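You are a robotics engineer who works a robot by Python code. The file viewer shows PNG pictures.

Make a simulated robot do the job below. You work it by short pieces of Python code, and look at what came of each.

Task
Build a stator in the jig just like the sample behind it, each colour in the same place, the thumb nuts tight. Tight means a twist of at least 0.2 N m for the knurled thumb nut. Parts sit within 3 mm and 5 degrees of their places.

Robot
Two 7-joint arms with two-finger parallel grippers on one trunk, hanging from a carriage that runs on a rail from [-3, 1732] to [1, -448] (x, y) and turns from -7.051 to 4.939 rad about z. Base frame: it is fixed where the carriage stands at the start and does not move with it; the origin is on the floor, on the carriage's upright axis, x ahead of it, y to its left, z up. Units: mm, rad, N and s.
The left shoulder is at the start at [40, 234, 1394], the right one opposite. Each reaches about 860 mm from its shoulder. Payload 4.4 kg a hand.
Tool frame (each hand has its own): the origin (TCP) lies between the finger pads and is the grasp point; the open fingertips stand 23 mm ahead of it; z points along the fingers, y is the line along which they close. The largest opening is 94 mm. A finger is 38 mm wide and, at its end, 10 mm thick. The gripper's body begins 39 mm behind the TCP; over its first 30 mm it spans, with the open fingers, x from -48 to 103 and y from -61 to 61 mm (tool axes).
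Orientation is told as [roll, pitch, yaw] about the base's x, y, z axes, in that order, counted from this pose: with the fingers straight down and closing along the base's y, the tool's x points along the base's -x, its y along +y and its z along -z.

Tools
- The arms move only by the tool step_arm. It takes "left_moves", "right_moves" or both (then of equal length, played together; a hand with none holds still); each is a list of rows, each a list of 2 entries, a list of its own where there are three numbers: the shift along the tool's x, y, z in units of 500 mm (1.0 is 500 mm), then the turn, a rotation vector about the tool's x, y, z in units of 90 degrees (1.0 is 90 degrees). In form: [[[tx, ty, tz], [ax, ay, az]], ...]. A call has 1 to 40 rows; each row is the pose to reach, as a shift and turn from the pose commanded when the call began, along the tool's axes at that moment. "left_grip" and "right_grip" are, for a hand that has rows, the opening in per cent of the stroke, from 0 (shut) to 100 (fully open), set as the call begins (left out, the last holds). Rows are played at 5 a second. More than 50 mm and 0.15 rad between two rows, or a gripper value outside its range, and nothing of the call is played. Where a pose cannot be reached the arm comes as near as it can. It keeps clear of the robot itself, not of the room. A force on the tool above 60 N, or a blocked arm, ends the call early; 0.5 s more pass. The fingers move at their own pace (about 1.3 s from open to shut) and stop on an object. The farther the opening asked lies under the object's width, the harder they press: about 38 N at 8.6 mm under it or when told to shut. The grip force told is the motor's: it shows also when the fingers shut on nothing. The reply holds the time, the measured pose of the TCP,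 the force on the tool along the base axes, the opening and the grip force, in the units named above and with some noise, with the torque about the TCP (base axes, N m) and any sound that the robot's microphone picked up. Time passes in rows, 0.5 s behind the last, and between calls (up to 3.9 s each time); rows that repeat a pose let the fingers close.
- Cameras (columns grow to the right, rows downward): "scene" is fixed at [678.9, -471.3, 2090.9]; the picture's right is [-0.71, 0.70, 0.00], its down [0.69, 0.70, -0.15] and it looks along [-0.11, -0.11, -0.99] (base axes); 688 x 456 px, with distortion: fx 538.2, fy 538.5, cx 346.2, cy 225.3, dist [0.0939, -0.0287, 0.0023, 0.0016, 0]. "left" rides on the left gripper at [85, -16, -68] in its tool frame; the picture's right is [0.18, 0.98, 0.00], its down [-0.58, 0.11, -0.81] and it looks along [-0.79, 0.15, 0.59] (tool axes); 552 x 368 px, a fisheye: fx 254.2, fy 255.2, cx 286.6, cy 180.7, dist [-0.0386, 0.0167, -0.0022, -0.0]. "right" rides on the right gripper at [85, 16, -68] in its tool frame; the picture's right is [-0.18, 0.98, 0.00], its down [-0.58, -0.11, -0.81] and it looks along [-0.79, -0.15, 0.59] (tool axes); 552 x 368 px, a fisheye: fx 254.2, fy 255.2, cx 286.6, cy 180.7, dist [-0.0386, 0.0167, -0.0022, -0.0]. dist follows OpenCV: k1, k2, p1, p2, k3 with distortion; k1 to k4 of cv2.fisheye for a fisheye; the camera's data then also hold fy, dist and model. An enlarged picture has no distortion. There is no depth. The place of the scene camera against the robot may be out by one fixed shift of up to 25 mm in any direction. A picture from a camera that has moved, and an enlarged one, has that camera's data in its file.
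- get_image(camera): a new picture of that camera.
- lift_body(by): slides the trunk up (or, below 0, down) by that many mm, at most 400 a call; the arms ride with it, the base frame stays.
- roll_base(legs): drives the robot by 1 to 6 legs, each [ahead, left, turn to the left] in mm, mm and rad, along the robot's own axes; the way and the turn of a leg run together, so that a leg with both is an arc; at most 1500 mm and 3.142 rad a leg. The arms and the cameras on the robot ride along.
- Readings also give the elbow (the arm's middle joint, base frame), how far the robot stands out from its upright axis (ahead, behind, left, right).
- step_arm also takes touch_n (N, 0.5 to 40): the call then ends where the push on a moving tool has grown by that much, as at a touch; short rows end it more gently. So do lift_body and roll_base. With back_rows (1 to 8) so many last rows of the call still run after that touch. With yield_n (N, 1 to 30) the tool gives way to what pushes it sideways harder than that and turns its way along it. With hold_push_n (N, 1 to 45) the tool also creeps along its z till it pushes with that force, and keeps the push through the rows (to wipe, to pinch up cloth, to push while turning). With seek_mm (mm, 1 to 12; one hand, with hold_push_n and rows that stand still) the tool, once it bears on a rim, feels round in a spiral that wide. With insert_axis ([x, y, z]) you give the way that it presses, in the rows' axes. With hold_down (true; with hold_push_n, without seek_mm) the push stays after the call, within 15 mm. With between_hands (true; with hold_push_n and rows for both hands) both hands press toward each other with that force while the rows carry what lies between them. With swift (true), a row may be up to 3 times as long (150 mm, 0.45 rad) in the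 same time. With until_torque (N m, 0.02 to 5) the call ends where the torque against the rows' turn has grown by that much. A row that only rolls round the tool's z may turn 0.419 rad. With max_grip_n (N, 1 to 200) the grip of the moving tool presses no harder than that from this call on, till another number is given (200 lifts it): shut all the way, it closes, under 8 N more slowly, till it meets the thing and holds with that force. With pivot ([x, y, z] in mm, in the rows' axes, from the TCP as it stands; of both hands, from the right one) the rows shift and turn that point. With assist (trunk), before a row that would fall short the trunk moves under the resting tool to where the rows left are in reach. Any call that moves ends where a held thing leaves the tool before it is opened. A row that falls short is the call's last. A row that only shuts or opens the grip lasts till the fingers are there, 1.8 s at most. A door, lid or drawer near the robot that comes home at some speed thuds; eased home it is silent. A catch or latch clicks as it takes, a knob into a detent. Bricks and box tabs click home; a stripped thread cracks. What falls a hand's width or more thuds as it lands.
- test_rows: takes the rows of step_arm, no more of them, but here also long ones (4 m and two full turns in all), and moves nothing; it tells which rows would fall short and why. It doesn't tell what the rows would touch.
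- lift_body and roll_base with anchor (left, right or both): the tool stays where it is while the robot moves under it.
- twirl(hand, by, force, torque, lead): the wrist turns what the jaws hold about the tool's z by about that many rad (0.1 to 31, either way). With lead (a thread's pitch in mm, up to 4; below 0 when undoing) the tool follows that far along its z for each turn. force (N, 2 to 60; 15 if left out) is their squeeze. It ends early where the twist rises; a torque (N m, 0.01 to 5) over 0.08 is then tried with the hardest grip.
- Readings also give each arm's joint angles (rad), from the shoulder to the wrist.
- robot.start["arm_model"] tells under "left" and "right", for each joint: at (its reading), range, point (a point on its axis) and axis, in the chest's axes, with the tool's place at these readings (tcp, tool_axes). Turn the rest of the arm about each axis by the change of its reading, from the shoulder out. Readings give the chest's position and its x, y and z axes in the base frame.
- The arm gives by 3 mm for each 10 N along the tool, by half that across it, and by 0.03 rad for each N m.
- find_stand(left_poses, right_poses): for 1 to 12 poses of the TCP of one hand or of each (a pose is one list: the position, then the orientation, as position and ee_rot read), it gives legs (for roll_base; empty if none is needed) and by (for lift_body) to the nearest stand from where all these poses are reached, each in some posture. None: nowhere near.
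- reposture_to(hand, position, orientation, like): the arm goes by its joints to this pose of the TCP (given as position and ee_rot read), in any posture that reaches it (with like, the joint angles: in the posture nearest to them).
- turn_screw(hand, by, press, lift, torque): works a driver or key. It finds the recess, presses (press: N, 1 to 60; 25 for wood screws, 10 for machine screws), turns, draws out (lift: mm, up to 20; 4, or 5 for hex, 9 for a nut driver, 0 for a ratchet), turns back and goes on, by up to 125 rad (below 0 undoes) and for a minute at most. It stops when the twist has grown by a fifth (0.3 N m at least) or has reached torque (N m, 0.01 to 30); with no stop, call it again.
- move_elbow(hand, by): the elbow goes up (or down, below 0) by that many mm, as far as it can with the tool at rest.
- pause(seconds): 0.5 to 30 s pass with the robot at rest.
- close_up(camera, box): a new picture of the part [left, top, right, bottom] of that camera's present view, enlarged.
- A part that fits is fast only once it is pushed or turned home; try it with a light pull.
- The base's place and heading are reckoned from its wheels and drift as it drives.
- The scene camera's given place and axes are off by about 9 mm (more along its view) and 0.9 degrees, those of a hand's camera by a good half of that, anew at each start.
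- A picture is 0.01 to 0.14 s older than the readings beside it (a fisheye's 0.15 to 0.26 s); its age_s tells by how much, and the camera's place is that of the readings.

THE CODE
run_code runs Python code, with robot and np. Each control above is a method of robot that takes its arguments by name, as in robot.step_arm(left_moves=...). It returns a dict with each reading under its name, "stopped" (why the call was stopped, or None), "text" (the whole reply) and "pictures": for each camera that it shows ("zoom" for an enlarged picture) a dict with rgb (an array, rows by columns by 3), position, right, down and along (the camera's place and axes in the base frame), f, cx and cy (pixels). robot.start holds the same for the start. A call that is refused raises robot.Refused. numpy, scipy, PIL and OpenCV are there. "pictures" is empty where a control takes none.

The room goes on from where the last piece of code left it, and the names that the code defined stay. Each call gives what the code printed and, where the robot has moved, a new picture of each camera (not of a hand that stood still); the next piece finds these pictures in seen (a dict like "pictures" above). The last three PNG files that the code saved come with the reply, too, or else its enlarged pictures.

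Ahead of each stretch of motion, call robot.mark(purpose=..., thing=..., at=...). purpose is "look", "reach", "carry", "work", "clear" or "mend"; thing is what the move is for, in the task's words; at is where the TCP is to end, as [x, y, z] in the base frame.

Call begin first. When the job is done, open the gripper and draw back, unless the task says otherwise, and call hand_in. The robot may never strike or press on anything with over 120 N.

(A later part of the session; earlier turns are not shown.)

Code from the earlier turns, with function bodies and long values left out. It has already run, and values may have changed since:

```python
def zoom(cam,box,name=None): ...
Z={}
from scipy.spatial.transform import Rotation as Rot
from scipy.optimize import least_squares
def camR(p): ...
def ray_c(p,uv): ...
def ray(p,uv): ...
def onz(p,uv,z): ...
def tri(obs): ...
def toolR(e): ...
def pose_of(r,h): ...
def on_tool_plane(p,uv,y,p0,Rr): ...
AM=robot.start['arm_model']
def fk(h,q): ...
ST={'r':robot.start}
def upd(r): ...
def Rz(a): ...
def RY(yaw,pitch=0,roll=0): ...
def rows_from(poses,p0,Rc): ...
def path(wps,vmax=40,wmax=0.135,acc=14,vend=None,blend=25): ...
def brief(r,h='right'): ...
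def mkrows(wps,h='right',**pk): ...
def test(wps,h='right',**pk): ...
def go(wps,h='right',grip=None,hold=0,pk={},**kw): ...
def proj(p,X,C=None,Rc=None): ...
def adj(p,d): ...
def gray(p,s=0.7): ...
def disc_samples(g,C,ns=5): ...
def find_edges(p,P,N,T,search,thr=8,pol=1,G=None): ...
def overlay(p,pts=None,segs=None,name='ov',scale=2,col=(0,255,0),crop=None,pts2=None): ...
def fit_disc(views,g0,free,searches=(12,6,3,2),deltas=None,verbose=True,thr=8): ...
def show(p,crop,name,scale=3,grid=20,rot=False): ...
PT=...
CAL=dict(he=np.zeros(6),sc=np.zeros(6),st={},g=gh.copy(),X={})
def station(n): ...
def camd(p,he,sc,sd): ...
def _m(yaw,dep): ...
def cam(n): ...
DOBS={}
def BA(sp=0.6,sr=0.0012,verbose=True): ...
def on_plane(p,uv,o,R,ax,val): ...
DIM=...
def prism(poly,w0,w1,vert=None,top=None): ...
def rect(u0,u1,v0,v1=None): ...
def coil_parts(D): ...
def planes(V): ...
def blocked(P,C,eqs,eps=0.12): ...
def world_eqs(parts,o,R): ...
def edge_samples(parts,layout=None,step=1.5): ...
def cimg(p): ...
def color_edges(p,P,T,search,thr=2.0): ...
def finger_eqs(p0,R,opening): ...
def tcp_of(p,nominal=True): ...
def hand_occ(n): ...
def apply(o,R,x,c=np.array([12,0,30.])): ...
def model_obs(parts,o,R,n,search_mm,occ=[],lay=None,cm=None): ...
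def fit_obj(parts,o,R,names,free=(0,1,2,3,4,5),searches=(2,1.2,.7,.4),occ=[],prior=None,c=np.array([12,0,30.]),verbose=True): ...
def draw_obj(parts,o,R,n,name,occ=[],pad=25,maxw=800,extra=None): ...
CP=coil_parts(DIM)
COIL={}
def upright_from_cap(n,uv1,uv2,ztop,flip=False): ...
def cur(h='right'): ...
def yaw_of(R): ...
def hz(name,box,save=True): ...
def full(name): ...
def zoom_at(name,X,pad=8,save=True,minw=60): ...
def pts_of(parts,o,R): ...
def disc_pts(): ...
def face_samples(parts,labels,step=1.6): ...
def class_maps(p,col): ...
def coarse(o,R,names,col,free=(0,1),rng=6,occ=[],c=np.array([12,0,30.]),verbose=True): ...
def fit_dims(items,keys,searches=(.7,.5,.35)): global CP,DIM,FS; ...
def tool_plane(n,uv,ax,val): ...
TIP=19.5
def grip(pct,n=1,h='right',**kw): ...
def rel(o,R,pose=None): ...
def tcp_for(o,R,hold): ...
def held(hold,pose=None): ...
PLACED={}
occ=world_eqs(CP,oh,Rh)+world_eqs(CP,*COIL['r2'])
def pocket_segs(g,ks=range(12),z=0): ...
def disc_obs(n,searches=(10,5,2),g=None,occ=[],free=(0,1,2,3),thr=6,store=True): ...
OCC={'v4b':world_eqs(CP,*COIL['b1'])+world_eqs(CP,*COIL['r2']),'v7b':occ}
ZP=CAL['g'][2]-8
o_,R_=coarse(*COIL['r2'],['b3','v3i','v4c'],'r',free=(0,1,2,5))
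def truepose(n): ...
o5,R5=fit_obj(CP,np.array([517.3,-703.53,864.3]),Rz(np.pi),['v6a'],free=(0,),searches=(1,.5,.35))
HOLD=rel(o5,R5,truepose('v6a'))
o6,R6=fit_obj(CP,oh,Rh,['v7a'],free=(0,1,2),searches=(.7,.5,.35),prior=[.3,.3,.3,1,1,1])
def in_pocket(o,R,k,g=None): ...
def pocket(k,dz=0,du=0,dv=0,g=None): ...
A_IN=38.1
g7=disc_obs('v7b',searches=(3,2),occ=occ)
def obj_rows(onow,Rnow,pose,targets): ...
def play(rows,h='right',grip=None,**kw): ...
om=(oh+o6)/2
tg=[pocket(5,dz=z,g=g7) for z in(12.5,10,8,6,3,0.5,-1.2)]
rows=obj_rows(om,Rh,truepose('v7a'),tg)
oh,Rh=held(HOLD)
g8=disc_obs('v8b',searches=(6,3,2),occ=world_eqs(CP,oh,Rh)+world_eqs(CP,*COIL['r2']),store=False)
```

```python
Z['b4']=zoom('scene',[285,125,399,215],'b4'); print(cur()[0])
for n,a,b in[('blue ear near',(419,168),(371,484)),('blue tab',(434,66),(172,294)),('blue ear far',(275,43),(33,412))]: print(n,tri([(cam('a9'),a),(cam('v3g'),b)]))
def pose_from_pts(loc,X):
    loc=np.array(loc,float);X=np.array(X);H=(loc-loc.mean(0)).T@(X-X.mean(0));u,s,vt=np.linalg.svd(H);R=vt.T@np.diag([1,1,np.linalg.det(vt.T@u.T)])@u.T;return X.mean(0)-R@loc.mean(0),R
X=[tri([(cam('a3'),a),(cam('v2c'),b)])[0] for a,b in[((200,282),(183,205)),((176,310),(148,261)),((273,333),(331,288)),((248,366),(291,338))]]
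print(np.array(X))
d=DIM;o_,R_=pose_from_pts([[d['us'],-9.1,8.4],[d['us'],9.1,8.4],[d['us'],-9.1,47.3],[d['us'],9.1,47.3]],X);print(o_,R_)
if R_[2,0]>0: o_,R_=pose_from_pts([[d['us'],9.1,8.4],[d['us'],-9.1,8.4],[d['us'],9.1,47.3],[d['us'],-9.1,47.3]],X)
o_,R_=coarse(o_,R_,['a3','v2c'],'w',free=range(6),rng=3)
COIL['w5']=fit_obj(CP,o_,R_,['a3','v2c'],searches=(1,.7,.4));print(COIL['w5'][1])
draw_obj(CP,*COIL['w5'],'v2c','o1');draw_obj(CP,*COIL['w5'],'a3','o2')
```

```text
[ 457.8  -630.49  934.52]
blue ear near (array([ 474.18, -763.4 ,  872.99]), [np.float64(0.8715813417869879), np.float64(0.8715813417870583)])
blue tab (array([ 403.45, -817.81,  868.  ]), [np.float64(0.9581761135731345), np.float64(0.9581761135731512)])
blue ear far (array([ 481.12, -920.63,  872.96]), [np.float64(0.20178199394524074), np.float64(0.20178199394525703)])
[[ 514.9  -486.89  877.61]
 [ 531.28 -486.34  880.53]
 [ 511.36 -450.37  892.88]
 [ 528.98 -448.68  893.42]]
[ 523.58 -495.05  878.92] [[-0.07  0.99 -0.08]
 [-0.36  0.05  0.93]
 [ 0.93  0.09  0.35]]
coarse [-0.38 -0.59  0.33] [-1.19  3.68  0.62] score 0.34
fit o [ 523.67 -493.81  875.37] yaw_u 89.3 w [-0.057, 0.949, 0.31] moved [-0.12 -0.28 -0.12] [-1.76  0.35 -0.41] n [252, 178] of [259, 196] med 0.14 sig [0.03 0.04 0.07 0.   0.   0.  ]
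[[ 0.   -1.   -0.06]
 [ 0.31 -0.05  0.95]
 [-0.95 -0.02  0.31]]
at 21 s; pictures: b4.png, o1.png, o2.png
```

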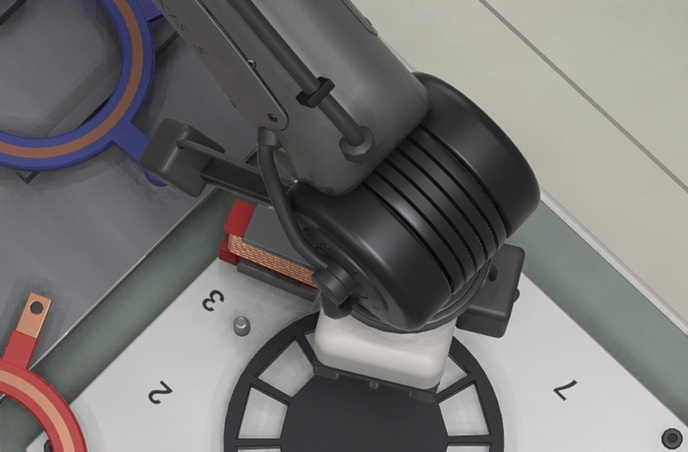

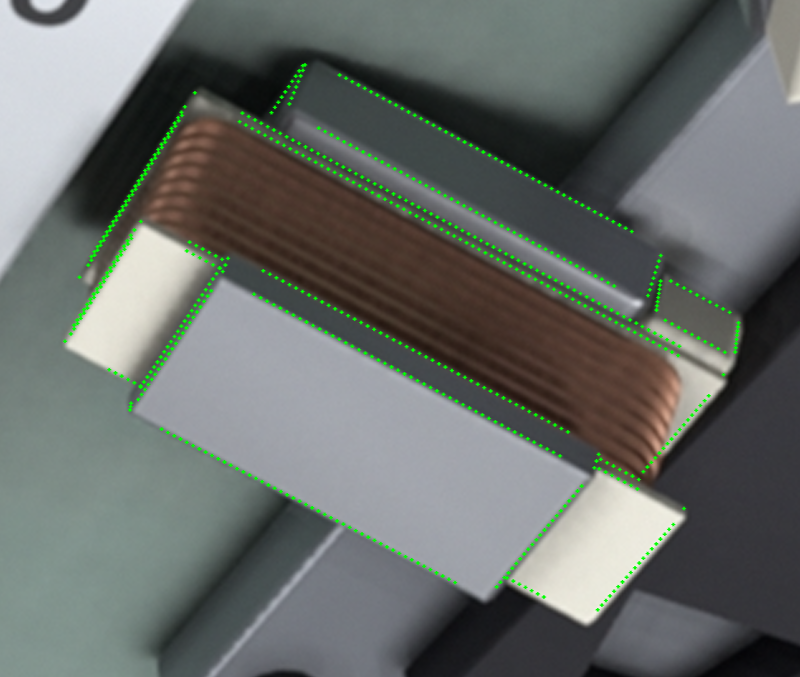

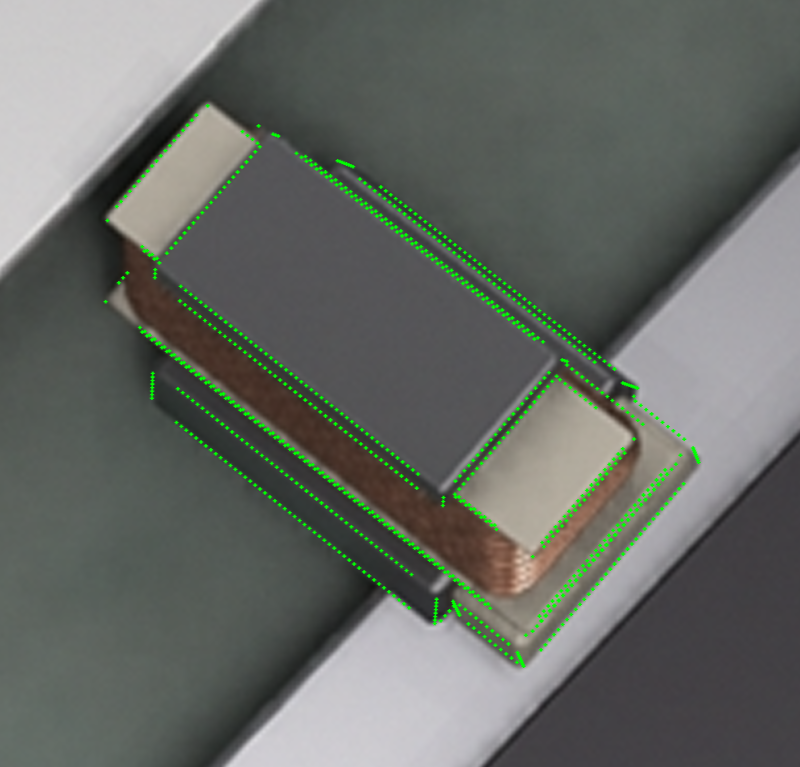

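```python
print('insert corner',tri([(cam('b2'),(41,72)),(cam('v2c'),(258,387))]),'rim corner',tri([(cam('a2'),(558,256)),(cam('v2c'),(161,387))]))
for uv in[(468,208),(300,385)]: print(onz(cam('a3'),uv,870))
def skey(p): return tuple(np.round(p['position'],1))+tuple(np.round(p['along'],4))
def cur(h='right'):
    if h!='right': return pose_of(ST['r'],h)
    p=robot.get_image(camera='right')['pictures']['right']; return tcp_of(camd(p,np.zeros(6),None,CAL['st'].get(skey(p))))
def placed_occ(): return [e for k in PLACED for e in world_eqs(CP,*pocket(k))]
def locate(n,occ=[],searches=(10,6,3,2),w=1.0):
    g=disc_obs(n,searches=searches,occ=list(occ)+placed_occ(),store=False,free=(0,1,2))
    sd=CAL['st'].get(station(n),np.zeros(6)).copy();sd[:3]-=(g-CAL['g'])[:3]*w;CAL['st'][station(n)]=sd;return sd
locate('v8b',occ=world_eqs(CP,oh,Rh)+world_eqs(CP,*COIL['r2']))
print(cur()[0])
def cap_grip(o,R,beta,Au,Aw):
    b=np.radians(beta);z=np.array([np.sin(b),0,-np.cos(b)]);x=np.array([-np.cos(b),0,-np.sin(b)]);Rl=np.array([x,np.cross(z,x),z]).T
    pl=np.array([Au,0,Aw])-Rl@[-19,0,TIP];return o+R@pl,R@Rl
pg,Rg=cap_grip(*COIL['w5'],35,27,55);print(pg,yaw_of(Rg),'A',pg+Rg@[-19,0,TIP])
p0,Rt=cur()
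pre=pg-Rg[:,2]*30+[0,0,22]
wpW=[(p0+[0,0,32],Rt),(np.r_[500,-500,985],RY(np.radians(100),np.radians(22))),(pre,Rg)]
test(wpW)
H_=rel(*COIL['w5'],(pg,Rg));pp,Rp=tcp_for(*pocket(9,dz=14),H_);print(pp,yaw_of(Rp))
test(wpW+[(pg,Rg),(pg+[0,0,50],Rg),(pp+[0,0,30],Rp),(pp,Rp)],vmax=49,wmax=.149,acc=30)
```

```text
insert corner (array([ 570.63, -426.36,  870.35]), [np.float64(0.19947636254078122), np.float64(0.199476362540808)]) rim corner (array([ 590.12, -445.84,  862.27]), [np.float64(0.08814613406645903), np.float64(0.08814613406645501)])
[ 410.83 -427.4   870.  ]
[ 516.39 -427.    870.  ]
v8b disc [502.253, -605.441, 872.524, 0.004] d [0.64 1.83 0.18] n 81 med 0.01
[ 457.17 -632.32  934.34]
[ 520.27 -436.71  893.75] [-1.5  36.93 92.12] A [ 520.65 -433.22  866.75]
9 rows: right hand would fall short: row 7, 8, 9 (row 7: joint 1, 2 at its end (1 is at the shoulder); short by 34.0 mm and 0.105 rad; another posture of the arm reaches the last pose; with assist the robot looks for a place from which the rows are in reach)
[ 501.45 -568.92  938.42] [ -0.   -35.    90.25]
17 rows: right hand would fall short: row 5, 6, 7, 8, 9, 10 (row 5: joint 1, 2 at its end (1 is at the shoulder); short by 8.0 mm and 0.035 rad; another posture of the arm reaches the last pose; with assist the robot looks for a place from which the rows are in reach)
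at 21 s; pictures: scene
```

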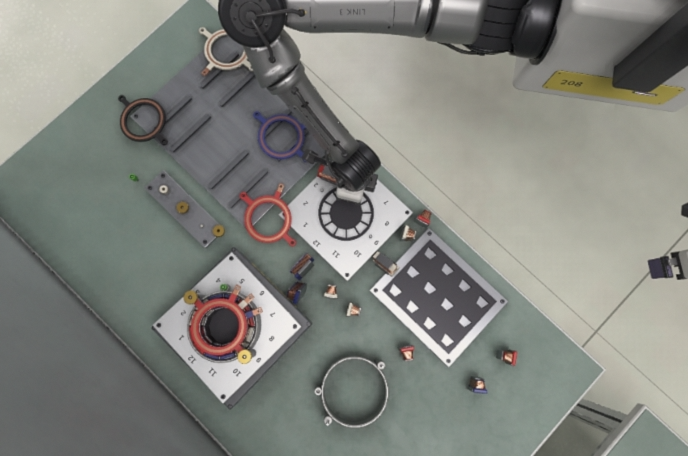

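```python
LO=np.array(AM['right']['range'])[:,0];HI=np.array(AM['right']['range'])[:,1]
def chest(dz=0,head=None):
    r=ST['r'];c=np.array(r['chest position'])+[0,0,dz];return c,(np.array(r['chest axes']).T if head is None else Rz(head))
def fkw(q,ch=None):
    c,A=ch or chest();p,R,pts=fk('right',q);return c+A@p,A@R,pts@A.T+c
def swivel(pts):
    s,e,w=pts[1],pts[3],pts[5];n=(w-s)/np.linalg.norm(w-s);d=np.array([0,0,-1.])+n*n[2];d/=np.linalg.norm(d);v=e-s;v-=n*(v@n)
    return np.degrees(np.arctan2(np.cross(d,v)@n,d@v))
def ik(p,R,sw,q0,ch=None):
    def f(q):
        pp,RR,pts=fkw(q,ch);return np.r_[(pp-p)/100,Rot.from_matrix(RR@R.T).as_rotvec(),np.radians((swivel(pts)-sw+180)%360-180)]
    s=least_squares(f,np.clip(q0,LO+1e-3,HI-1e-3),bounds=(LO,HI),max_nfev=60);return s.x,np.abs(s.fun).max()
def family(p,R,sws=range(15,135,15),ch=None,q0=None):
    q=np.array([0.5,0.6,-0.5,1.8,1.0,-1.3,0]) if q0 is None else q0
    for sw in sws:
        best=None
        for q7 in(q[6],-2,0,2):
            x,e=ik(p,R,sw,np.r_[q[:6],q7],ch)
            if best is None or e<best[1]-1e-6: best=(x,e)
            if e<1e-4: break
        x,e=best
        if e<1e-3: q=x
        print('  sw',sw,x.round(2),'ok' if e<1e-3 else 'NO %.3f'%e,'elbow',fkw(x,ch)[2][3].round())
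qn=np.array(ST['r']['right_joint angles']);print(fkw(qn)[0],swivel(fkw(qn)[2]))
pgR,RgR=cap_grip(*COIL['r2'],40,25,53)
for n,(p,R) in dict(now=(p0+[0,0,32],Rt),white=(pg,Rg),p9=(pp,Rp),red=(pgR,RgR),p1=tcp_for(*pocket(1),rel(*COIL['r2'],(pgR,RgR)))).items():
    print(n,p,yaw_of(R));family(p,R)
```

```text
[ 456.46 -632.24  933.84] -123.2492094237464
now [ 457.17 -632.32  966.34] [ -0.43   0.47 120.37]
  sw 15 [ 0.12 -0.28  0.79  2.44 -0.38 -2.01 -2.55] NO 0.243 elbow [ 173. -510.  921.]
  sw 30 [ 0.37 -0.39  0.98  2.4  -0.65 -2.01 -2.85] NO 0.115 elbow [ 218. -437.  956.]
  sw 45 [ 0.56 -0.4   1.15  2.35 -0.8  -2.01 -3.  ] NO 0.059 elbow [ 263. -404.  987.]
  sw 60 [ 0.7  -0.4   1.29  2.32 -0.88 -2.01 -3.  ] NO 0.151 elbow [ 294. -384. 1015.]
  sw 75 [ 0.92 -0.4   1.49  2.27 -1.05 -1.89 -3.  ] NO 0.293 elbow [ 335. -357. 1068.]
  sw 90 [ 1.32 -0.4   1.86  2.21 -1.38 -1.41 -3.  ] NO 0.339 elbow [ 382. -324. 1186.]
  sw 105 [ 1.53 -0.4   2.07  2.22 -1.5  -1.07 -3.  ] NO 0.271 elbow [ 390. -316. 1252.]
  sw 120 [ 1.73 -0.28  2.29  2.21 -1.66 -0.81 -3.  ] NO 0.243 elbow [ 422. -344. 1320.]
white [ 520.27 -436.71  893.75] [-1.5  36.93 92.12]
  sw 15 [ 0.26 -0.23  0.14  1.71 -0.98 -2.01 -1.49] NO 0.041 elbow [ 221. -479.  936.]
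  sw 30 [ 0.32 -0.38  0.32  1.69 -1.14 -1.9  -1.58] ok elbow [ 206. -432.  957.]
  sw 45 [ 0.35 -0.4   0.38  1.65 -1.18 -1.9  -1.6 ] NO 0.213 elbow [ 212. -420.  964.]
  sw 60 [ 0.41 -0.4   0.44  1.6  -1.2  -1.94 -1.6 ] NO 0.444 elbow [ 226. -412.  972.]
  sw 75 [ 0.52 -0.4   0.59  1.46 -1.28 -2.   -1.6 ] NO 0.620 elbow [ 255. -397.  990.]
  sw 90 [ 1.09 -0.4   1.66  1.   -2.09 -1.78 -1.35] NO 0.504 elbow [ 359. -341. 1114.]
  sw 105 [ 1.59 -0.4   2.45  1.49 -2.45 -0.98 -1.39] NO 0.490 elbow [ 384. -311. 1265.]
  sw 120 [ 1.66 -0.4   2.57  1.57 -2.6  -0.8  -1.29] NO 0.339 elbow [ 382. -309. 1287.]
p9 [ 501.45 -568.92  938.42] [ -0.   -35.    90.25]
  sw 15 [ 0.07 -0.11  0.84  2.19  0.6  -2.01 -1.45] NO 0.166 elbow [ 193. -574.  909.]
  sw 30 [ 0.23 -0.3   1.    2.24  0.31 -2.01 -1.74] NO 0.247 elbow [ 199. -491.  929.]
  sw 45 [ 0.43 -0.4   1.17  2.24 -0.01 -2.01 -2.03] NO 0.248 elbow [ 231. -426.  964.]
  sw 60 [ 0.96 -0.4   1.62  2.15 -0.69 -2.01 -2.63] NO 0.184 elbow [ 339. -355. 1075.]
  sw 75 [ 1.09 -0.36  1.77  2.15 -0.79 -2.01 -2.77] NO 0.090 elbow [ 368. -351. 1109.]
  sw 90 [ 1.25 -0.28  1.95  2.12 -0.92 -1.96 -2.92] ok elbow [ 409. -359. 1154.]
  sw 105 [ 1.43 -0.19  2.13  2.12 -1.06 -1.76 -3.  ] NO 0.028 elbow [ 443. -371. 1214.]
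  sw 120 [ 1.62 -0.02  2.34  2.14 -1.15 -1.54  3.  ] NO 0.074 elbow [ 484. -416. 1279.]
red [ 471.29 -719.71  892.93] [  5.93  50.06 -63.86]
  sw 15 [-0.08  0.04  1.18  1.92  1.   -2.01  1.19] NO 0.375 elbow [ 177. -662.  909.]
  sw 30 [ 0.1  -0.1   1.33  2.02  0.68 -2.01  0.96] NO 0.422 elbow [ 198. -586.  909.]
  sw 45 [ 0.93 -0.01  1.83  1.9  -1.05 -2.01 -0.3 ] NO 0.414 elbow [ 424. -471. 1050.]
  sw 60 [ 1.03  0.08  1.95  1.85 -1.19 -2.01 -0.39] NO 0.283 elbow [ 456. -487. 1080.]
  sw 75 [ 1.11  0.17  2.06  1.8  -1.29 -2.01 -0.44] NO 0.158 elbow [ 480. -509. 1105.]
  sw 90 [ 1.17  0.26  2.16  1.76 -1.39 -2.01 -0.48] NO 0.030 elbow [ 499. -534. 1127.]
  sw 105 [ 1.3   0.37  2.28  1.74 -1.53 -1.84 -0.5 ] ok elbow [ 521. -562. 1172.]
  sw 120 [ 1.45  0.5   2.4   1.74 -1.68 -1.63 -0.49] ok elbow [ 537. -601. 1220.]
p1 [ 532.88 -625.14  920.07] [  0.   -40.   -29.75]
  sw 15 [-0.   -0.25  0.61  2.23 -0.48 -1.42  0.34] ok elbow [ 144. -542.  914.]
  sw 30 [ 0.14 -0.4   0.79  2.23 -0.52 -1.32  0.13] NO 0.016 elbow [ 153. -472.  935.]
  sw 45 [ 0.24 -0.4   0.87  2.21 -0.54 -1.41  0.05] NO 0.217 elbow [ 182. -454.  943.]
  sw 60 [ 0.5  -0.4   1.14  2.18 -0.51 -1.57 -0.23] NO 0.286 elbow [ 247. -414.  975.]
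  sw 75 [ 1.14 -0.4   1.93  2.23 -0.38 -1.33 -1.03] NO 0.272 elbow [ 361. -337. 1122.]
  sw 90 [ 1.32 -0.4   2.14  2.24 -0.31 -1.09 -1.22] NO 0.169 elbow [ 377. -323. 1176.]
  sw 105 [ 1.43 -0.4   2.27  2.24 -0.2  -0.88 -1.37] NO 0.089 elbow [ 382. -317. 1213.]
  sw 120 [ 1.54 -0.36  2.41  2.23 -0.03 -0.74 -1.59] ok elbow [ 395. -321. 1246.]
at 21 s; pictures: none, as the robot has not moved
```

```python
for n,(p,R) in dict(now=(p0+[0,0,32],Rt),white=(pg,Rg),p9=(pp,Rp),red=(pgR,RgR),p1=tcp_for(*pocket(1),rel(*COIL['r2'],(pgR,RgR)))).items():
    print(n,p,yaw_of(R));family(p,R,sws=range(-30,-135,-15))
```

```text
now [ 457.17 -632.32  966.34] [ -0.43   0.47 120.37]
  sw -30 [-0.32  0.43  0.47  2.4   0.65 -2.01 -1.47] NO 0.130 elbow [ 198. -801.  956.]
  sw -45 [-0.34  0.63  0.37  2.37  0.8  -2.01 -1.25] NO 0.036 elbow [ 238. -847.  994.]
  sw -60 [-0.4   0.84  0.29  2.36  0.92 -1.88 -1.08] ok elbow [ 271. -888. 1045.]
  sw -75 [-0.5   1.05  0.23  2.36  1.02 -1.67 -0.93] ok elbow [ 304. -921. 1110.]
  sw -90 [-0.63  1.27  0.22  2.36  1.09 -1.45 -0.81] ok elbow [ 341. -933. 1181.]
  sw -105 [-1.07  1.49  0.52  2.36  1.12 -1.23 -0.69] ok elbow [ 378. -925. 1251.]
  sw -120 [-0.38  1.73 -0.3   2.36  1.14 -1.   -0.57] ok elbow [ 415. -896. 1316.]
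white [ 520.27 -436.71  893.75] [-1.5  36.93 92.12]
  sw -30 [ 0.19  0.36 -0.38  1.9  -0.09 -2.01 -0.84] NO 0.283 elbow [ 313. -660.  939.]
  sw -45 [ 0.47  0.65 -0.76  1.83  0.59 -2.01 -0.33] NO 0.305 elbow [ 418. -698. 1015.]
  sw -60 [ 0.69  0.71 -1.06  1.76  0.83 -2.01 -0.16] NO 0.181 elbow [ 461. -686. 1059.]
  sw -75 [ 0.87  0.72 -1.32  1.71  0.98 -2.01 -0.05] NO 0.055 elbow [ 487. -666. 1092.]
  sw -90 [ 1.07  0.71 -1.62  1.69  1.14 -1.9   0.04] ok elbow [ 511. -647. 1136.]
  sw -105 [ 1.31  0.67 -1.95  1.69  1.32 -1.71  0.11] ok elbow [ 530. -621. 1189.]
  sw -120 [ 1.5   0.58 -2.26  1.69  1.48 -1.5   0.15] ok elbow [ 538. -584. 1239.]
p9 [ 501.45 -568.92  938.42] [ -0.   -35.    90.25]
  sw -30 [-0.2   0.39  0.48  2.12  1.07 -1.75 -0.97] ok elbow [ 221. -769.  943.]
  sw -45 [-0.3   0.59  0.38  2.12  1.18 -1.54 -0.86] ok elbow [ 237. -831.  981.]
  sw -60 [-0.39  0.79  0.28  2.12  1.27 -1.31 -0.78] ok elbow [ 262. -880. 1032.]
  sw -75 [-0.47  1.    0.19  2.12  1.35 -1.08 -0.71] ok elbow [ 294. -914. 1091.]
  sw -90 [-0.54  1.21  0.1   2.12  1.42 -0.84 -0.66] ok elbow [ 332. -928. 1154.]
  sw -105 [-0.58  1.42 -0.02  2.12  1.49 -0.6  -0.62] ok elbow [ 372. -924. 1217.]
  sw -120 [-0.89  1.63  0.14  2.12  1.58 -0.36 -0.6 ] ok elbow [ 412. -901. 1276.]
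red [ 471.29 -719.71  892.93] [  5.93  50.06 -63.86]
  sw -30 [-0.3   0.35  0.87  1.76  1.37 -2.01  1.39] NO 0.045 elbow [ 185. -788.  948.]
  sw -45 [-0.41  0.48  0.76  1.74  1.51 -1.87  1.42] ok elbow [ 184. -835.  977.]
  sw -60 [-0.55  0.62  0.65  1.74  1.67 -1.66  1.41] ok elbow [ 188. -884. 1018.]
  sw -75 [-0.69  0.77  0.55  1.74  1.82 -1.45  1.38] ok elbow [ 203. -923. 1067.]
  sw -90 [-0.83  0.94  0.48  1.74  1.99 -1.25  1.3 ] ok elbow [ 229. -949. 1119.]
  sw -105 [-0.99  1.11  0.43  1.74  2.19 -1.06  1.19] ok elbow [ 264. -962. 1172.]
  sw -120 [-1.15  1.27  0.4   1.73  2.43 -0.93  1.02] NO 0.017 elbow [ 305. -959. 1215.]
p1 [ 532.88 -625.14  920.07] [  0.   -40.   -29.75]
  sw -30 [-0.25  0.36  0.18  2.23 -0.22 -1.68  1.04] ok elbow [ 198. -762.  937.]
  sw -45 [-0.28  0.58  0.05  2.23 -0.1  -1.72  1.28] ok elbow [ 237. -818.  973.]
  sw -60 [-0.27  0.8  -0.1   2.23  0.02 -1.73  1.53] ok elbow [ 284. -858. 1020.]
  sw -75 [-0.2   1.01 -0.3   2.23  0.15 -1.71  1.78] ok elbow [ 334. -881. 1074.]
  sw -90 [ 0.03  1.21 -0.65  2.23  0.26 -1.66  2.03] ok elbow [ 385. -883. 1133.]
  sw -105 [ 0.67  1.33 -1.41  2.23  0.36 -1.58  2.26] ok elbow [ 433. -865. 1191.]
  sw -120 [ 1.46  1.26 -2.32  2.23  0.44 -1.49  2.49] ok elbow [ 474. -829. 1246.]
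at 21 s; pictures: none, as the robot has not moved
```

```python
HANDPTS=np.array([[x,y,z] for x in(-19,19) for y in(-35,35) for z in(21,)]+[[x,y,-37] for x in(-24,24) for y in(-62,62)]+[[-48,0,-39],[103,16,-55],[80,16,-52]],float)
def jpath(qa,qb,n=10):
    for t in np.linspace(0,1,n+1):
        p,R,pts=fkw(qa+(qb-qa)*t);H=HANDPTS@R.T+p;print('  %.1f'%t,p.round(),yaw_of(R).round(),'low %.0f'%H[:,2].min(),'elbow',pts[3].round())
pre=pg-Rg[:,2]*30+[0,0,30]
qa,e=ik(p0+[0,0,45],Rt,-123,qn);print(qa,e)
qb,e=ik(pre,Rg,-100,np.array([1.2,.7,-1.8,1.7,1.25,-1.8,.08]));print(qb,e)
jpath(qa,qb)
```

```text
[-0.36  1.79 -0.33  2.38  1.17 -0.96 -0.56] 1.1368683772161603e-15
[ 1.35  0.68 -1.85  1.75  1.37 -1.84  0.13] 4.547473508864641e-15
  0.0 [ 457. -632.  979.] [ -0.   0. 120.] low 958 elbow [ 418. -889. 1340.]
  0.1 [ 463. -645.  960.] [  2.   1. 110.] low 938 elbow [ 404. -906. 1303.]
  0.2 [ 462. -644.  938.] [  5.   1. 102.] low 913 elbow [ 399. -911. 1263.]
  0.3 [ 459. -630.  915.] [ 9.  1. 96.] low 888 elbow [ 402. -903. 1223.]
  0.4 [ 456. -605.  896.] [12.  3. 93.] low 867 elbow [ 412. -884. 1186.]
  0.5 [ 454. -573.  883.] [15.  6. 92.] low 852 elbow [ 430. -853. 1158.]
  0.6 [ 456. -538.  878.] [17. 10. 93.] low 845 elbow [ 452. -814. 1140.]
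  0.7 [ 462. -504.  881.] [16. 15. 94.] low 847 elbow [ 477. -769. 1136.]
  0.8 [ 475. -472.  893.] [14. 21. 96.] low 860 elbow [ 500. -720. 1145.]
  0.9 [ 494. -443.  915.] [ 8. 29. 96.] low 883 elbow [ 520. -670. 1169.]
  1.0 [ 519. -419.  948.] [-2. 37. 92.] low 919 elbow [ 534. -622. 1204.]
at 21 s; pictures: none, as the robot has not moved
```

```python
robot.mark(purpose='clear',thing='blue coil in pocket 5',at=(p0+[0,0,40]).tolist())
grip(44)
PLACED[5]='b'
p0,Rt=cur()
go([(p0+[0,0,40],Rt)])
robot.mark(purpose='reach',thing='lying white coil',at=pre.tolist())
r=upd(robot.move_elbow(hand='right',by=-170));brief(r)
wpW=[(np.r_[495,-520,980],RY(np.radians(102),np.radians(20))),(pre,Rg)]
t=test(wpW)
print(swivel(fkw(np.array(r['right_joint angles']))[2]))
zoom_at('v9a',pts_of(CP,*pocket(5)),pad=25)
```

```text
t 21.9 stop: None | pos [457.9, -632.2, 934.2] rot [-0.008, 0.009, 2.101] F [-0.4, -0.3, 0.3] T [-0.02, 0.01, -0.03] open 40.7 gf 0.1 
  q [-0.785, 1.73, 0.009, 2.304, 1.056, -0.937, -0.522] elbow [429.2, -884.9, 1301.4] chest [0.4, -445.8, 1281.8]
   ["right joints allow a turn about the tool's z of: [3.491, -4.014]"]
t 22.8 stop: None | pos [456.1, -631.2, 972.9] rot [-0.008, 0.009, 2.101] F [0.2, 0.3, 0.1] T [0.02, -0.01, 0.0] open 40.7 gf 0.0 
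  q [-0.463, 1.834, -0.269, 2.374, 1.147, -0.899, -0.515] elbow [428.5, -876.7, 1347.5] chest [0.4, -445.8, 1281.8]
   ["right joints allow a turn about the tool's z of: [3.491, -3.665]"]
t 26.7 stop: None | pos [457.6, -631.4, 974.1] rot [-0.008, 0.009, 2.101] F [0.1, 0.2, 0.7] T [0.0, -0.01, -0.01] open 40.7 gf 0.1 
  q [1.721, 1.635, -2.264, 2.37, 1.143, -1.211, -0.681] elbow [380.9, -921.9, 1262.5] chest [0.3, -445.8, 1282.2]
   ['right hand out of reach, approached as far as the arm can: row 1']
9 rows: every row is in reach
-106.35671424081097
at 27 s; pictures: scene, right, v9a.png
```

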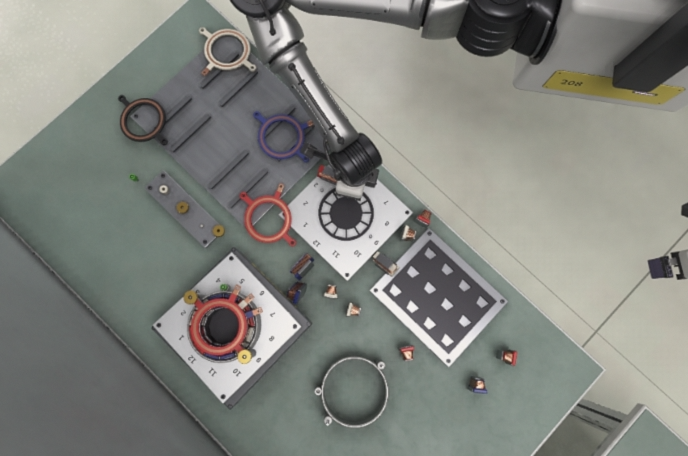

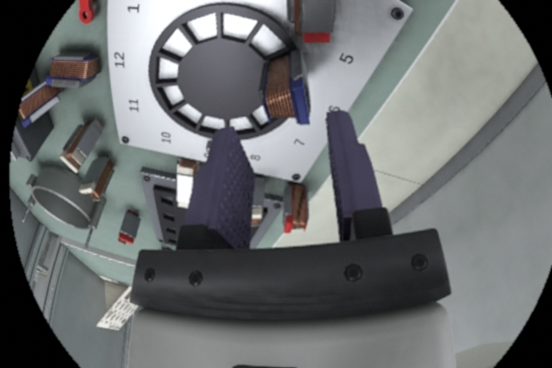

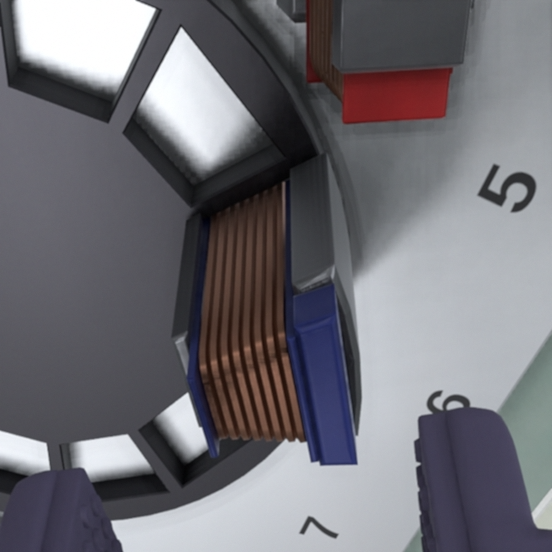

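```python
zoom_at('v9b',disc_pts(),save=False); OCC['v9b']=placed_occ()+world_eqs(CP,*COIL['r2']); disc_obs('v9b',searches=(10,6,3,2),occ=OCC['v9b']); locate('v9b',occ=OCC['v9b'])
OCC['v8b']=placed_occ()+world_eqs(CP,*COIL['r2']);PL_=dict(PLACED);disc_obs('v8b',searches=(3,2),occ=OCC['v8b'])
o_,R_=fit_obj(CP,*pocket(5),['v9a'],free=(0,1,3,4,5),searches=(1,.5,.35),c=np.array([9,0,0.]),prior=[.4,.4,.4,.02,.02,.02]);in_pocket(o_,R_,5)
go(wpW,grip=52,hold=1);print(cur()[0],yaw_of(cur()[1]),'aim',pre)
zoom_at('v10a',pts_of(CP,*COIL['w5']),pad=20)
o_,R_=coarse(*COIL['w5'],['v10a'],'w',free=(0,1),rng=4)
o_,R_=fit_obj(CP,o_,R_,['v10a'],free=(0,1,2),searches=(1,.7,.4),prior=[3,3,1.5,1,1,1]);print(o_-COIL['w5'][0]);draw_obj(CP,o_,R_,'v10a','o1')
```

```text
v9b disc [502.45, -604.608, 871.831, 0.004] d [ 0.83  2.67 -0.51] n 102 med 0.02
v9b disc [502.44, -604.63, 871.849, 0.004] d [ 0.82  2.64 -0.49] n 102 med 0.02
v8b disc [501.631, -607.253, 872.321, 0.004] d [ 0.01  0.02 -0.02] n 80 med 0.02
fit o [ 468.88 -626.46  864.4 ] yaw_u -150.0 w [-0.004, -0.006, 1.0] moved [0.16 0.03 0.  ] [ 0.32 -0.23 -0.23] n [210] of [241] med 0.09 sig [0.09 0.16 0.   0.   0.  ]
vs pocket 5 du,dv,dz [-0.15  0.09  0.06] deg [-0.16  0.36 -0.23]
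t 29.1 stop: None | pos [518.2, -417.3, 948.1] rot [-0.02, 0.644, 1.613] F [0.6, 0.0, 0.0] T [-0.01, -0.01, -0.02] open 48.8 gf 0.0 
  q [1.515, 0.623, -2.096, 1.749, 1.492, -1.67, 0.145] elbow [544.5, -596.6, 1248.3] chest [0.4, -446.0, 1282.0]
   ["right joints allow a turn about the tool's z of: [2.793, -3.142]"]
[ 519.34 -416.85  946.81] [-1.2  36.84 92.56] aim [ 518.82 -418.74  947.72]
coarse [0.64 0.79 0.  ] [0. 0. 0.] score 0.29
fit o [ 524.37 -492.67  873.8 ] yaw_u 89.3 w [-0.057, 0.949, 0.31] moved [ 0.05  0.34 -1.57] [0. 0. 0.] n [246] of [262] med 0.12 sig [0.04 0.04 0.24]
[ 0.7   1.13 -1.57]
at 29 s; pictures: scene, right, v10a.png, o1.png
```

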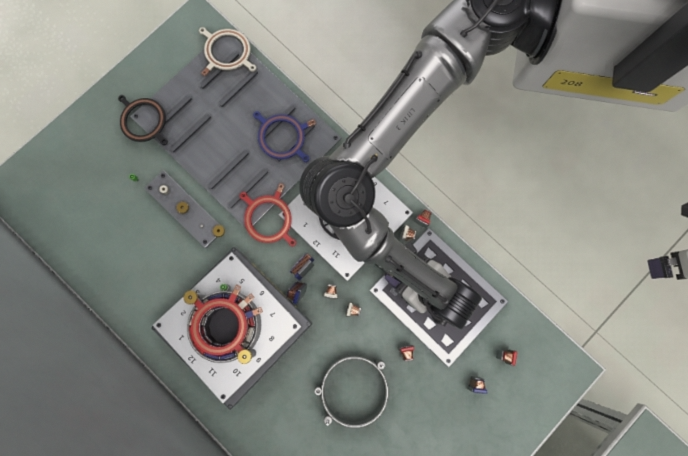

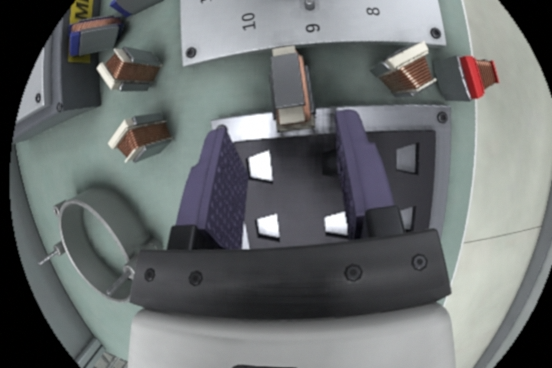

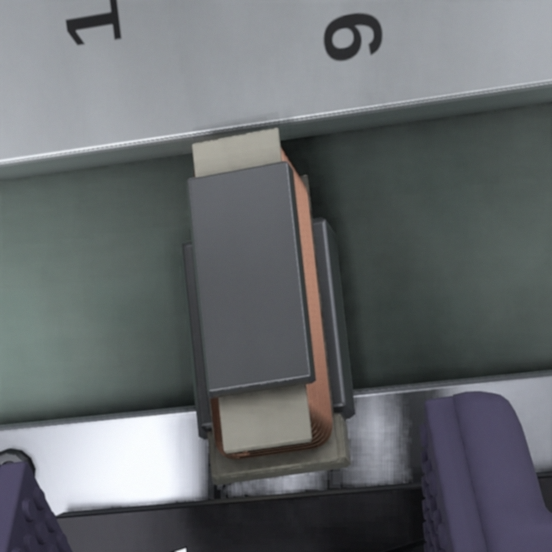

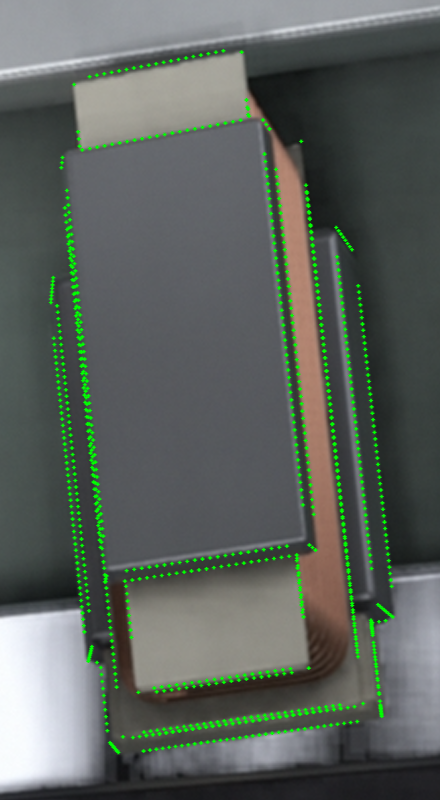

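```python
for nm,k in(('v10b','j1011'),('v10c','j78')):
    zoom_at(nm,CAL['X'][k][None],minw=50);print(k,proj(cam(nm),CAL['X'][k]))
hz('v10d',[415,90,470,145]);print('a3 tray screw',onz(cam('a3'),(464,176),864.3),proj(cam('v10d'),onz(cam('a3'),(464,176),864.3)))
```

```text
j1011 [[302.7  309.07]]
j78 [[230.07 324.2 ]]
a3 tray screw [ 400.56 -437.96  864.3 ] [[264.9  288.87]]
at 29 s; pictures: v10b.png, v10c.png, v10d.png
```

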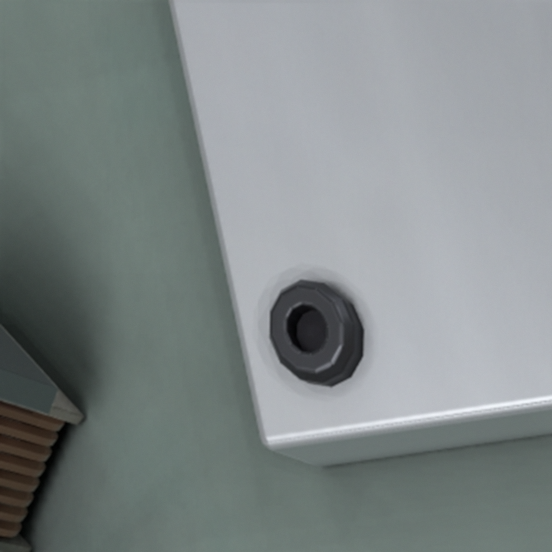

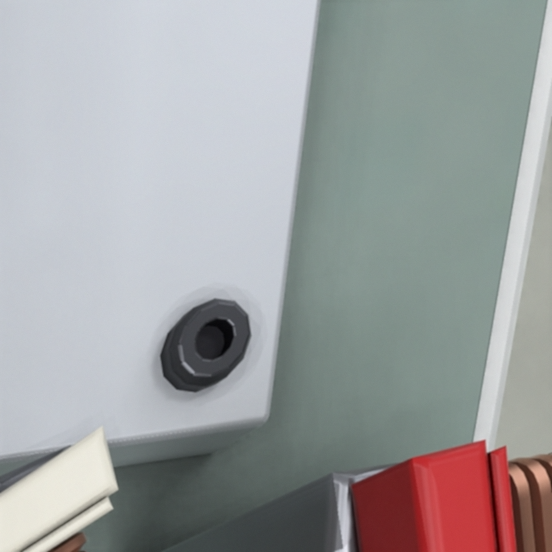

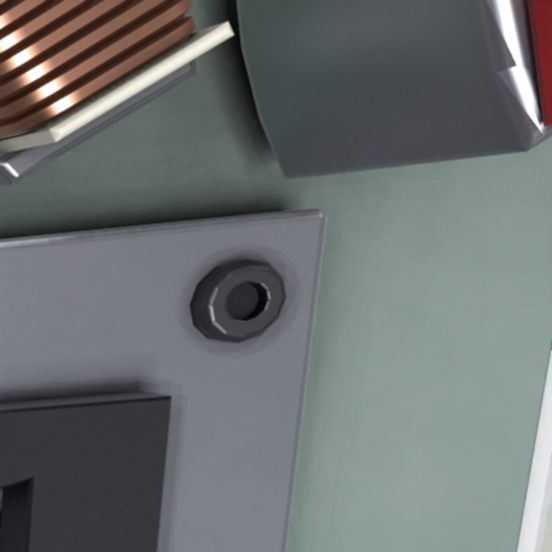

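```python
PT['j1011'].append(('v10b',(307,327)));PT['j78'].append(('v10c',(214.5,338.5)));PT['tray7']=[('a3',(464,176)),('v10d',(247,300))]
_BA=BA
def BA(**k):
    import warnings
    with warnings.catch_warnings():
        warnings.simplefilter('ignore'); s=_BA(**k)
    CAL['g'][8]=8.0; return s
gold=CAL['g'].copy()
sol=BA(sp=1.0,sr=0.001)
print({k:v for k,v in CAL['X'].items() if k[0] in 'jpt'})
sh=(CAL['g']-gold)[:3];print('shift',sh)
for k in COIL: COIL[k]=(COIL[k][0]+sh,COIL[k][1])
COIL['w5']=fit_obj(CP,*COIL['w5'],['a3','v2c','v10a'],searches=(1.2,.7,.4));print(COIL['w5'][1])
draw_obj(CP,*COIL['w5'],'v10a','o1')
print(cur()[0])
```

```text
he tool xyz [3.01 0.88 1.22] rot mrad [4.85 1.18 4.21] +- [0.77 1.44 1.55] [1.25 3.26 2.53]
scene [-0.69 11.25 -4.53] [12.08 18.66 21.09]
g [501.08, -606.749, 871.062, 0.001, 37.588, 56.43, 3.698, 63.909, 324573.225] +- [0.58 0.57 1.64]
  st [ 503.3 -445.6 1051.7] [0.05 0.22 1.34] [-0.1  -0.09 -0.31]
  st [ 351.1 -609.7 1206.7] [-0.35  0.32 -0.09] [0.03 0.12 0.81]
  st [ 350.6 -610.5 1097.6] [-0.02  0.24 -0.67] [ 0.42 -0.1  -0.76]
  st [ 332.5 -657.1 1035.4] [ 0.46 -0.68 -0.14] [-0.29  0.07 -0.09]
  st [ 491.1 -787.2 1042.1] [ 0.01  0.29 -1.11] [-0.13 -0.07 -0.25]
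  st [ 488.7 -788.  1001.9] [ 0.34  0.07 -0.18] [ 0.01 -0.04 -0.01]
  st [ 486.1 -714.2 1015.8] [0.44 1.46 0.99] [ 0.25 -0.19  0.47]
  st [ 486.5 -711.9 1002.6] [-0.39 -0.56 -0.41] [-0.07  0.03  0.06]
  st [ 486.6 -712.4 1041.1] [-0.54 -1.38  0.27] [-0.06  0.19  0.01]
{'j78': array([ 400.71, -506.78,  865.02]), 'j1011': array([ 601.08, -506.49,  865.09]), 'j45': array([ 401.13, -706.85,  865.81]), 'tray10': array([ 581.06, -436.31,  862.96]), 'pin9': array([ 500.74, -528.82,  874.98]), 'pin3': array([ 501.16, -684.52,  874.17]), 'trayfar': array([ 400.68, -215.64,  862.6 ]), 'tray7': array([ 400.45, -436.83,  862.74])}
shift [-0.54  0.52 -1.28]
fit o [ 523.49 -493.13  873.96] yaw_u 88.7 w [-0.055, 0.946, 0.319] moved [0.44 0.18 0.18] [ 0.55 -0.17 -0.13] n [257, 186, 231] of [259, 196, 254] med 0.14 sig [0.03 0.03 0.06 0.   0.   0.  ]
[[ 0.01 -1.   -0.06]
 [ 0.32 -0.05  0.95]
 [-0.95 -0.02  0.32]]
[ 519.38 -416.63  948.15]
at 29 s; pictures: o1.png
```

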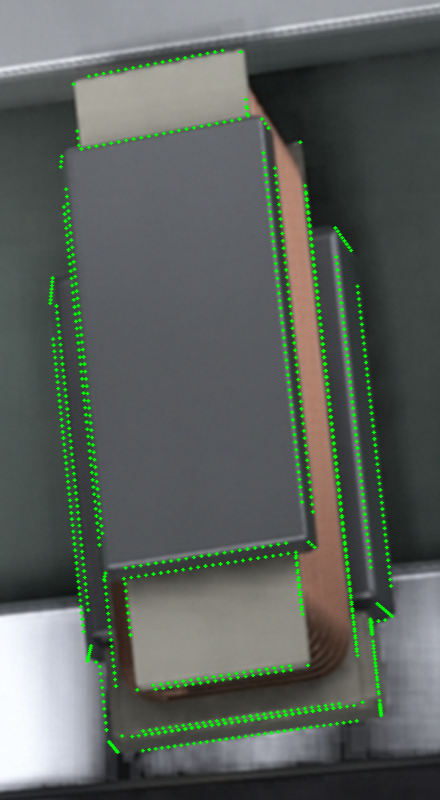

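```python
def finger_check():
    out=[]
    for n,y,uv in[('f2',-47,(463,236)),('f3',47,(68,262)),('v3b',-27.55,(180,352)),('v4b',-23.45,(68,405)),('f2',-47,(362,92)),('f3',47,(98,102)),('v3b',-27.55,(107,212))]: out.append(tool_plane(n,uv,1,y))
    out=np.array(out);print('far corner',out[:4].mean(0),'near corner',out[4:].mean(0));return out
fc=finger_check();TIP=fc[:,2].mean()+1.2;print('TIP',TIP)
pg,Rg=cap_grip(*COIL['w5'],35,27,55);print(pg,yaw_of(Rg))
robot.mark(purpose='reach',thing='lying white coil',at=pg.tolist())
go([(pg,Rg)],pk=dict(acc=10,vend=4),hold=1);print(cur()[0]-pg)
zoom_at('v11a',pts_of(CP,*COIL['w5']),pad=25)
o_,R_=coarse(*COIL['w5'],['v11a'],'w',free=(0,1),rng=3)
o_,R_=fit_obj(CP,o_,R_,['v11a'],free=(0,1,2),searches=(1,.7,.4),prior=[3,3,1.5,1,1,1]);draw_obj(CP,o_,R_,'v11a','o1')
p0,Rt=cur();print('A in coil',R_.T@(p0+Rt@[-19,0,TIP]-o_))
```

```text
far corner [-16.83 -12.75  19.74] near corner [19.21 -9.18 19.71]
TIP 20.928140199275248
[ 520.09 -435.36  894.03] [-1.73 36.39 91.86]
t 30.7 stop: None | pos [518.6, -436.2, 893.7] rot [-0.027, 0.635, 1.602] F [-0.1, 0.2, 0.0] T [-0.01, 0.02, 0.0] open 48.8 gf 0.0 
  q [1.417, 0.63, -2.122, 1.695, 1.407, -1.59, 0.143] elbow [534.5, -603.5, 1214.2] chest [0.4, -445.9, 1282.0]
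   ["right joints allow a turn about the tool's z of: [2.793, -3.142]"]
[-1.41 -0.62  0.41]
coarse [-1.72 -0.84  0.  ] [0. 0. 0.] score 0.30
fit o [ 521.96 -493.58  873.03] yaw_u 88.7 w [-0.055, 0.946, 0.319] moved [ 0.19  0.39 -0.94] [0. 0. 0.] n [236] of [258] med 0.12 sig [0.04 0.04 0.17]
A in coil [25.69 -0.12 55.35]
at 31 s; pictures: scene, right, v11a.png, o1.png
```

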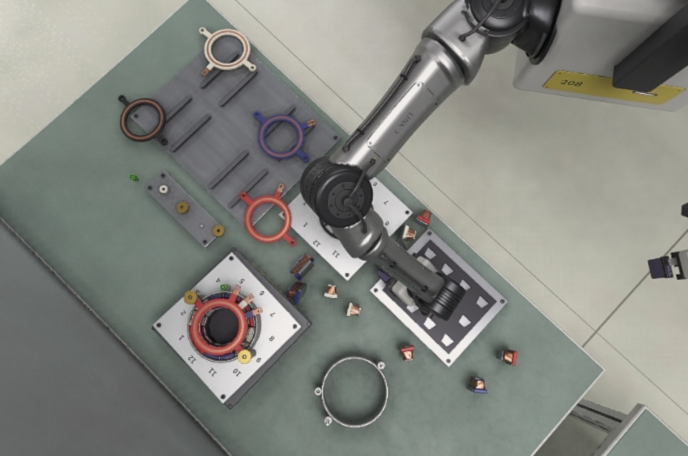

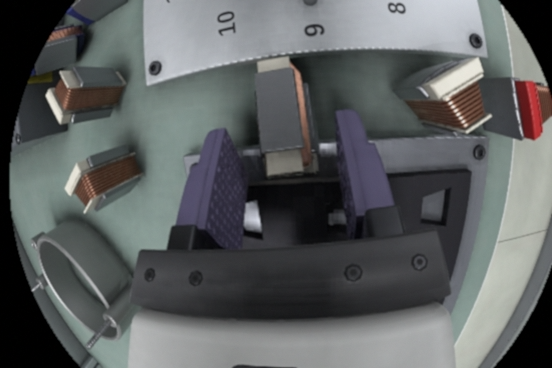

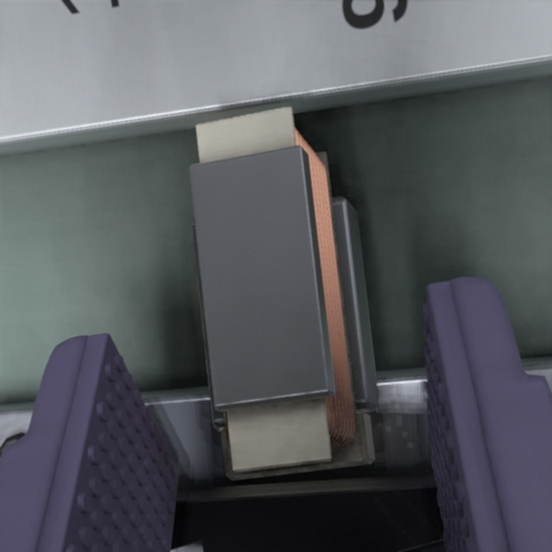

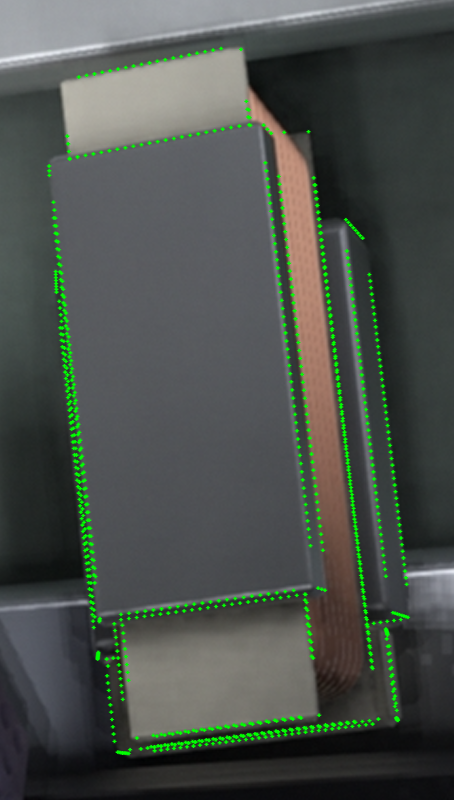

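```python
d_=Rt.T@(R_[:,0]*2.0)
row=[list(map(float,d_/500)),[0,0,0]]
play([row]*4,grip=0)
zoom_at('v12a',pts_of(CP,o_,R_),pad=25)
o2,R2=fit_obj(CP,o_,R_,['v12a'],free=(0,1,2,3,4,5),searches=(1.5,1,.7,.4),prior=[3,3,1.5,.02,.03,.03]);draw_obj(CP,o2,R2,'v12a','o1')
HOLD=rel(o2,R2);print(HOLD[0],HOLD[1].round(3).tolist());p0,Rt=cur();print('A in coil',R2.T@(p0+Rt@[-19,0,TIP]-o2))
```

```text
t 31.7 stop: None | pos [519.2, -435.4, 892.7] rot [-0.026, 0.635, 1.602] F [-0.5, -0.2, 2.8] T [-0.06, 0.01, 0.0] open 28.0 gf 37.9 
  q [1.412, 0.625, -2.121, 1.688, 1.407, -1.59, 0.143] elbow [536.3, -600.2, 1216.3] chest [0.5, -445.9, 1282.1]
   ["right joints allow a turn about the tool's z of: [2.793, -3.142]"]
fit o [ 521.79 -493.19  875.03] yaw_u 92.7 w [-0.04, 0.96, 0.277] moved [0.03 0.29 0.58] [-2.6   1.36 -0.48] n [178] of [206] med 0.08 sig [0.05 0.05 0.19 0.   0.   0.  ]
[37.47  0.98 48.92] [[-0.794, 0.009, -0.608], [0.021, 1.0, -0.011], [0.607, -0.022, -0.794]]
A in coil [27.83 -0.91 56.56]
at 32 s; pictures: scene, right, v12a.png, o1.png
```

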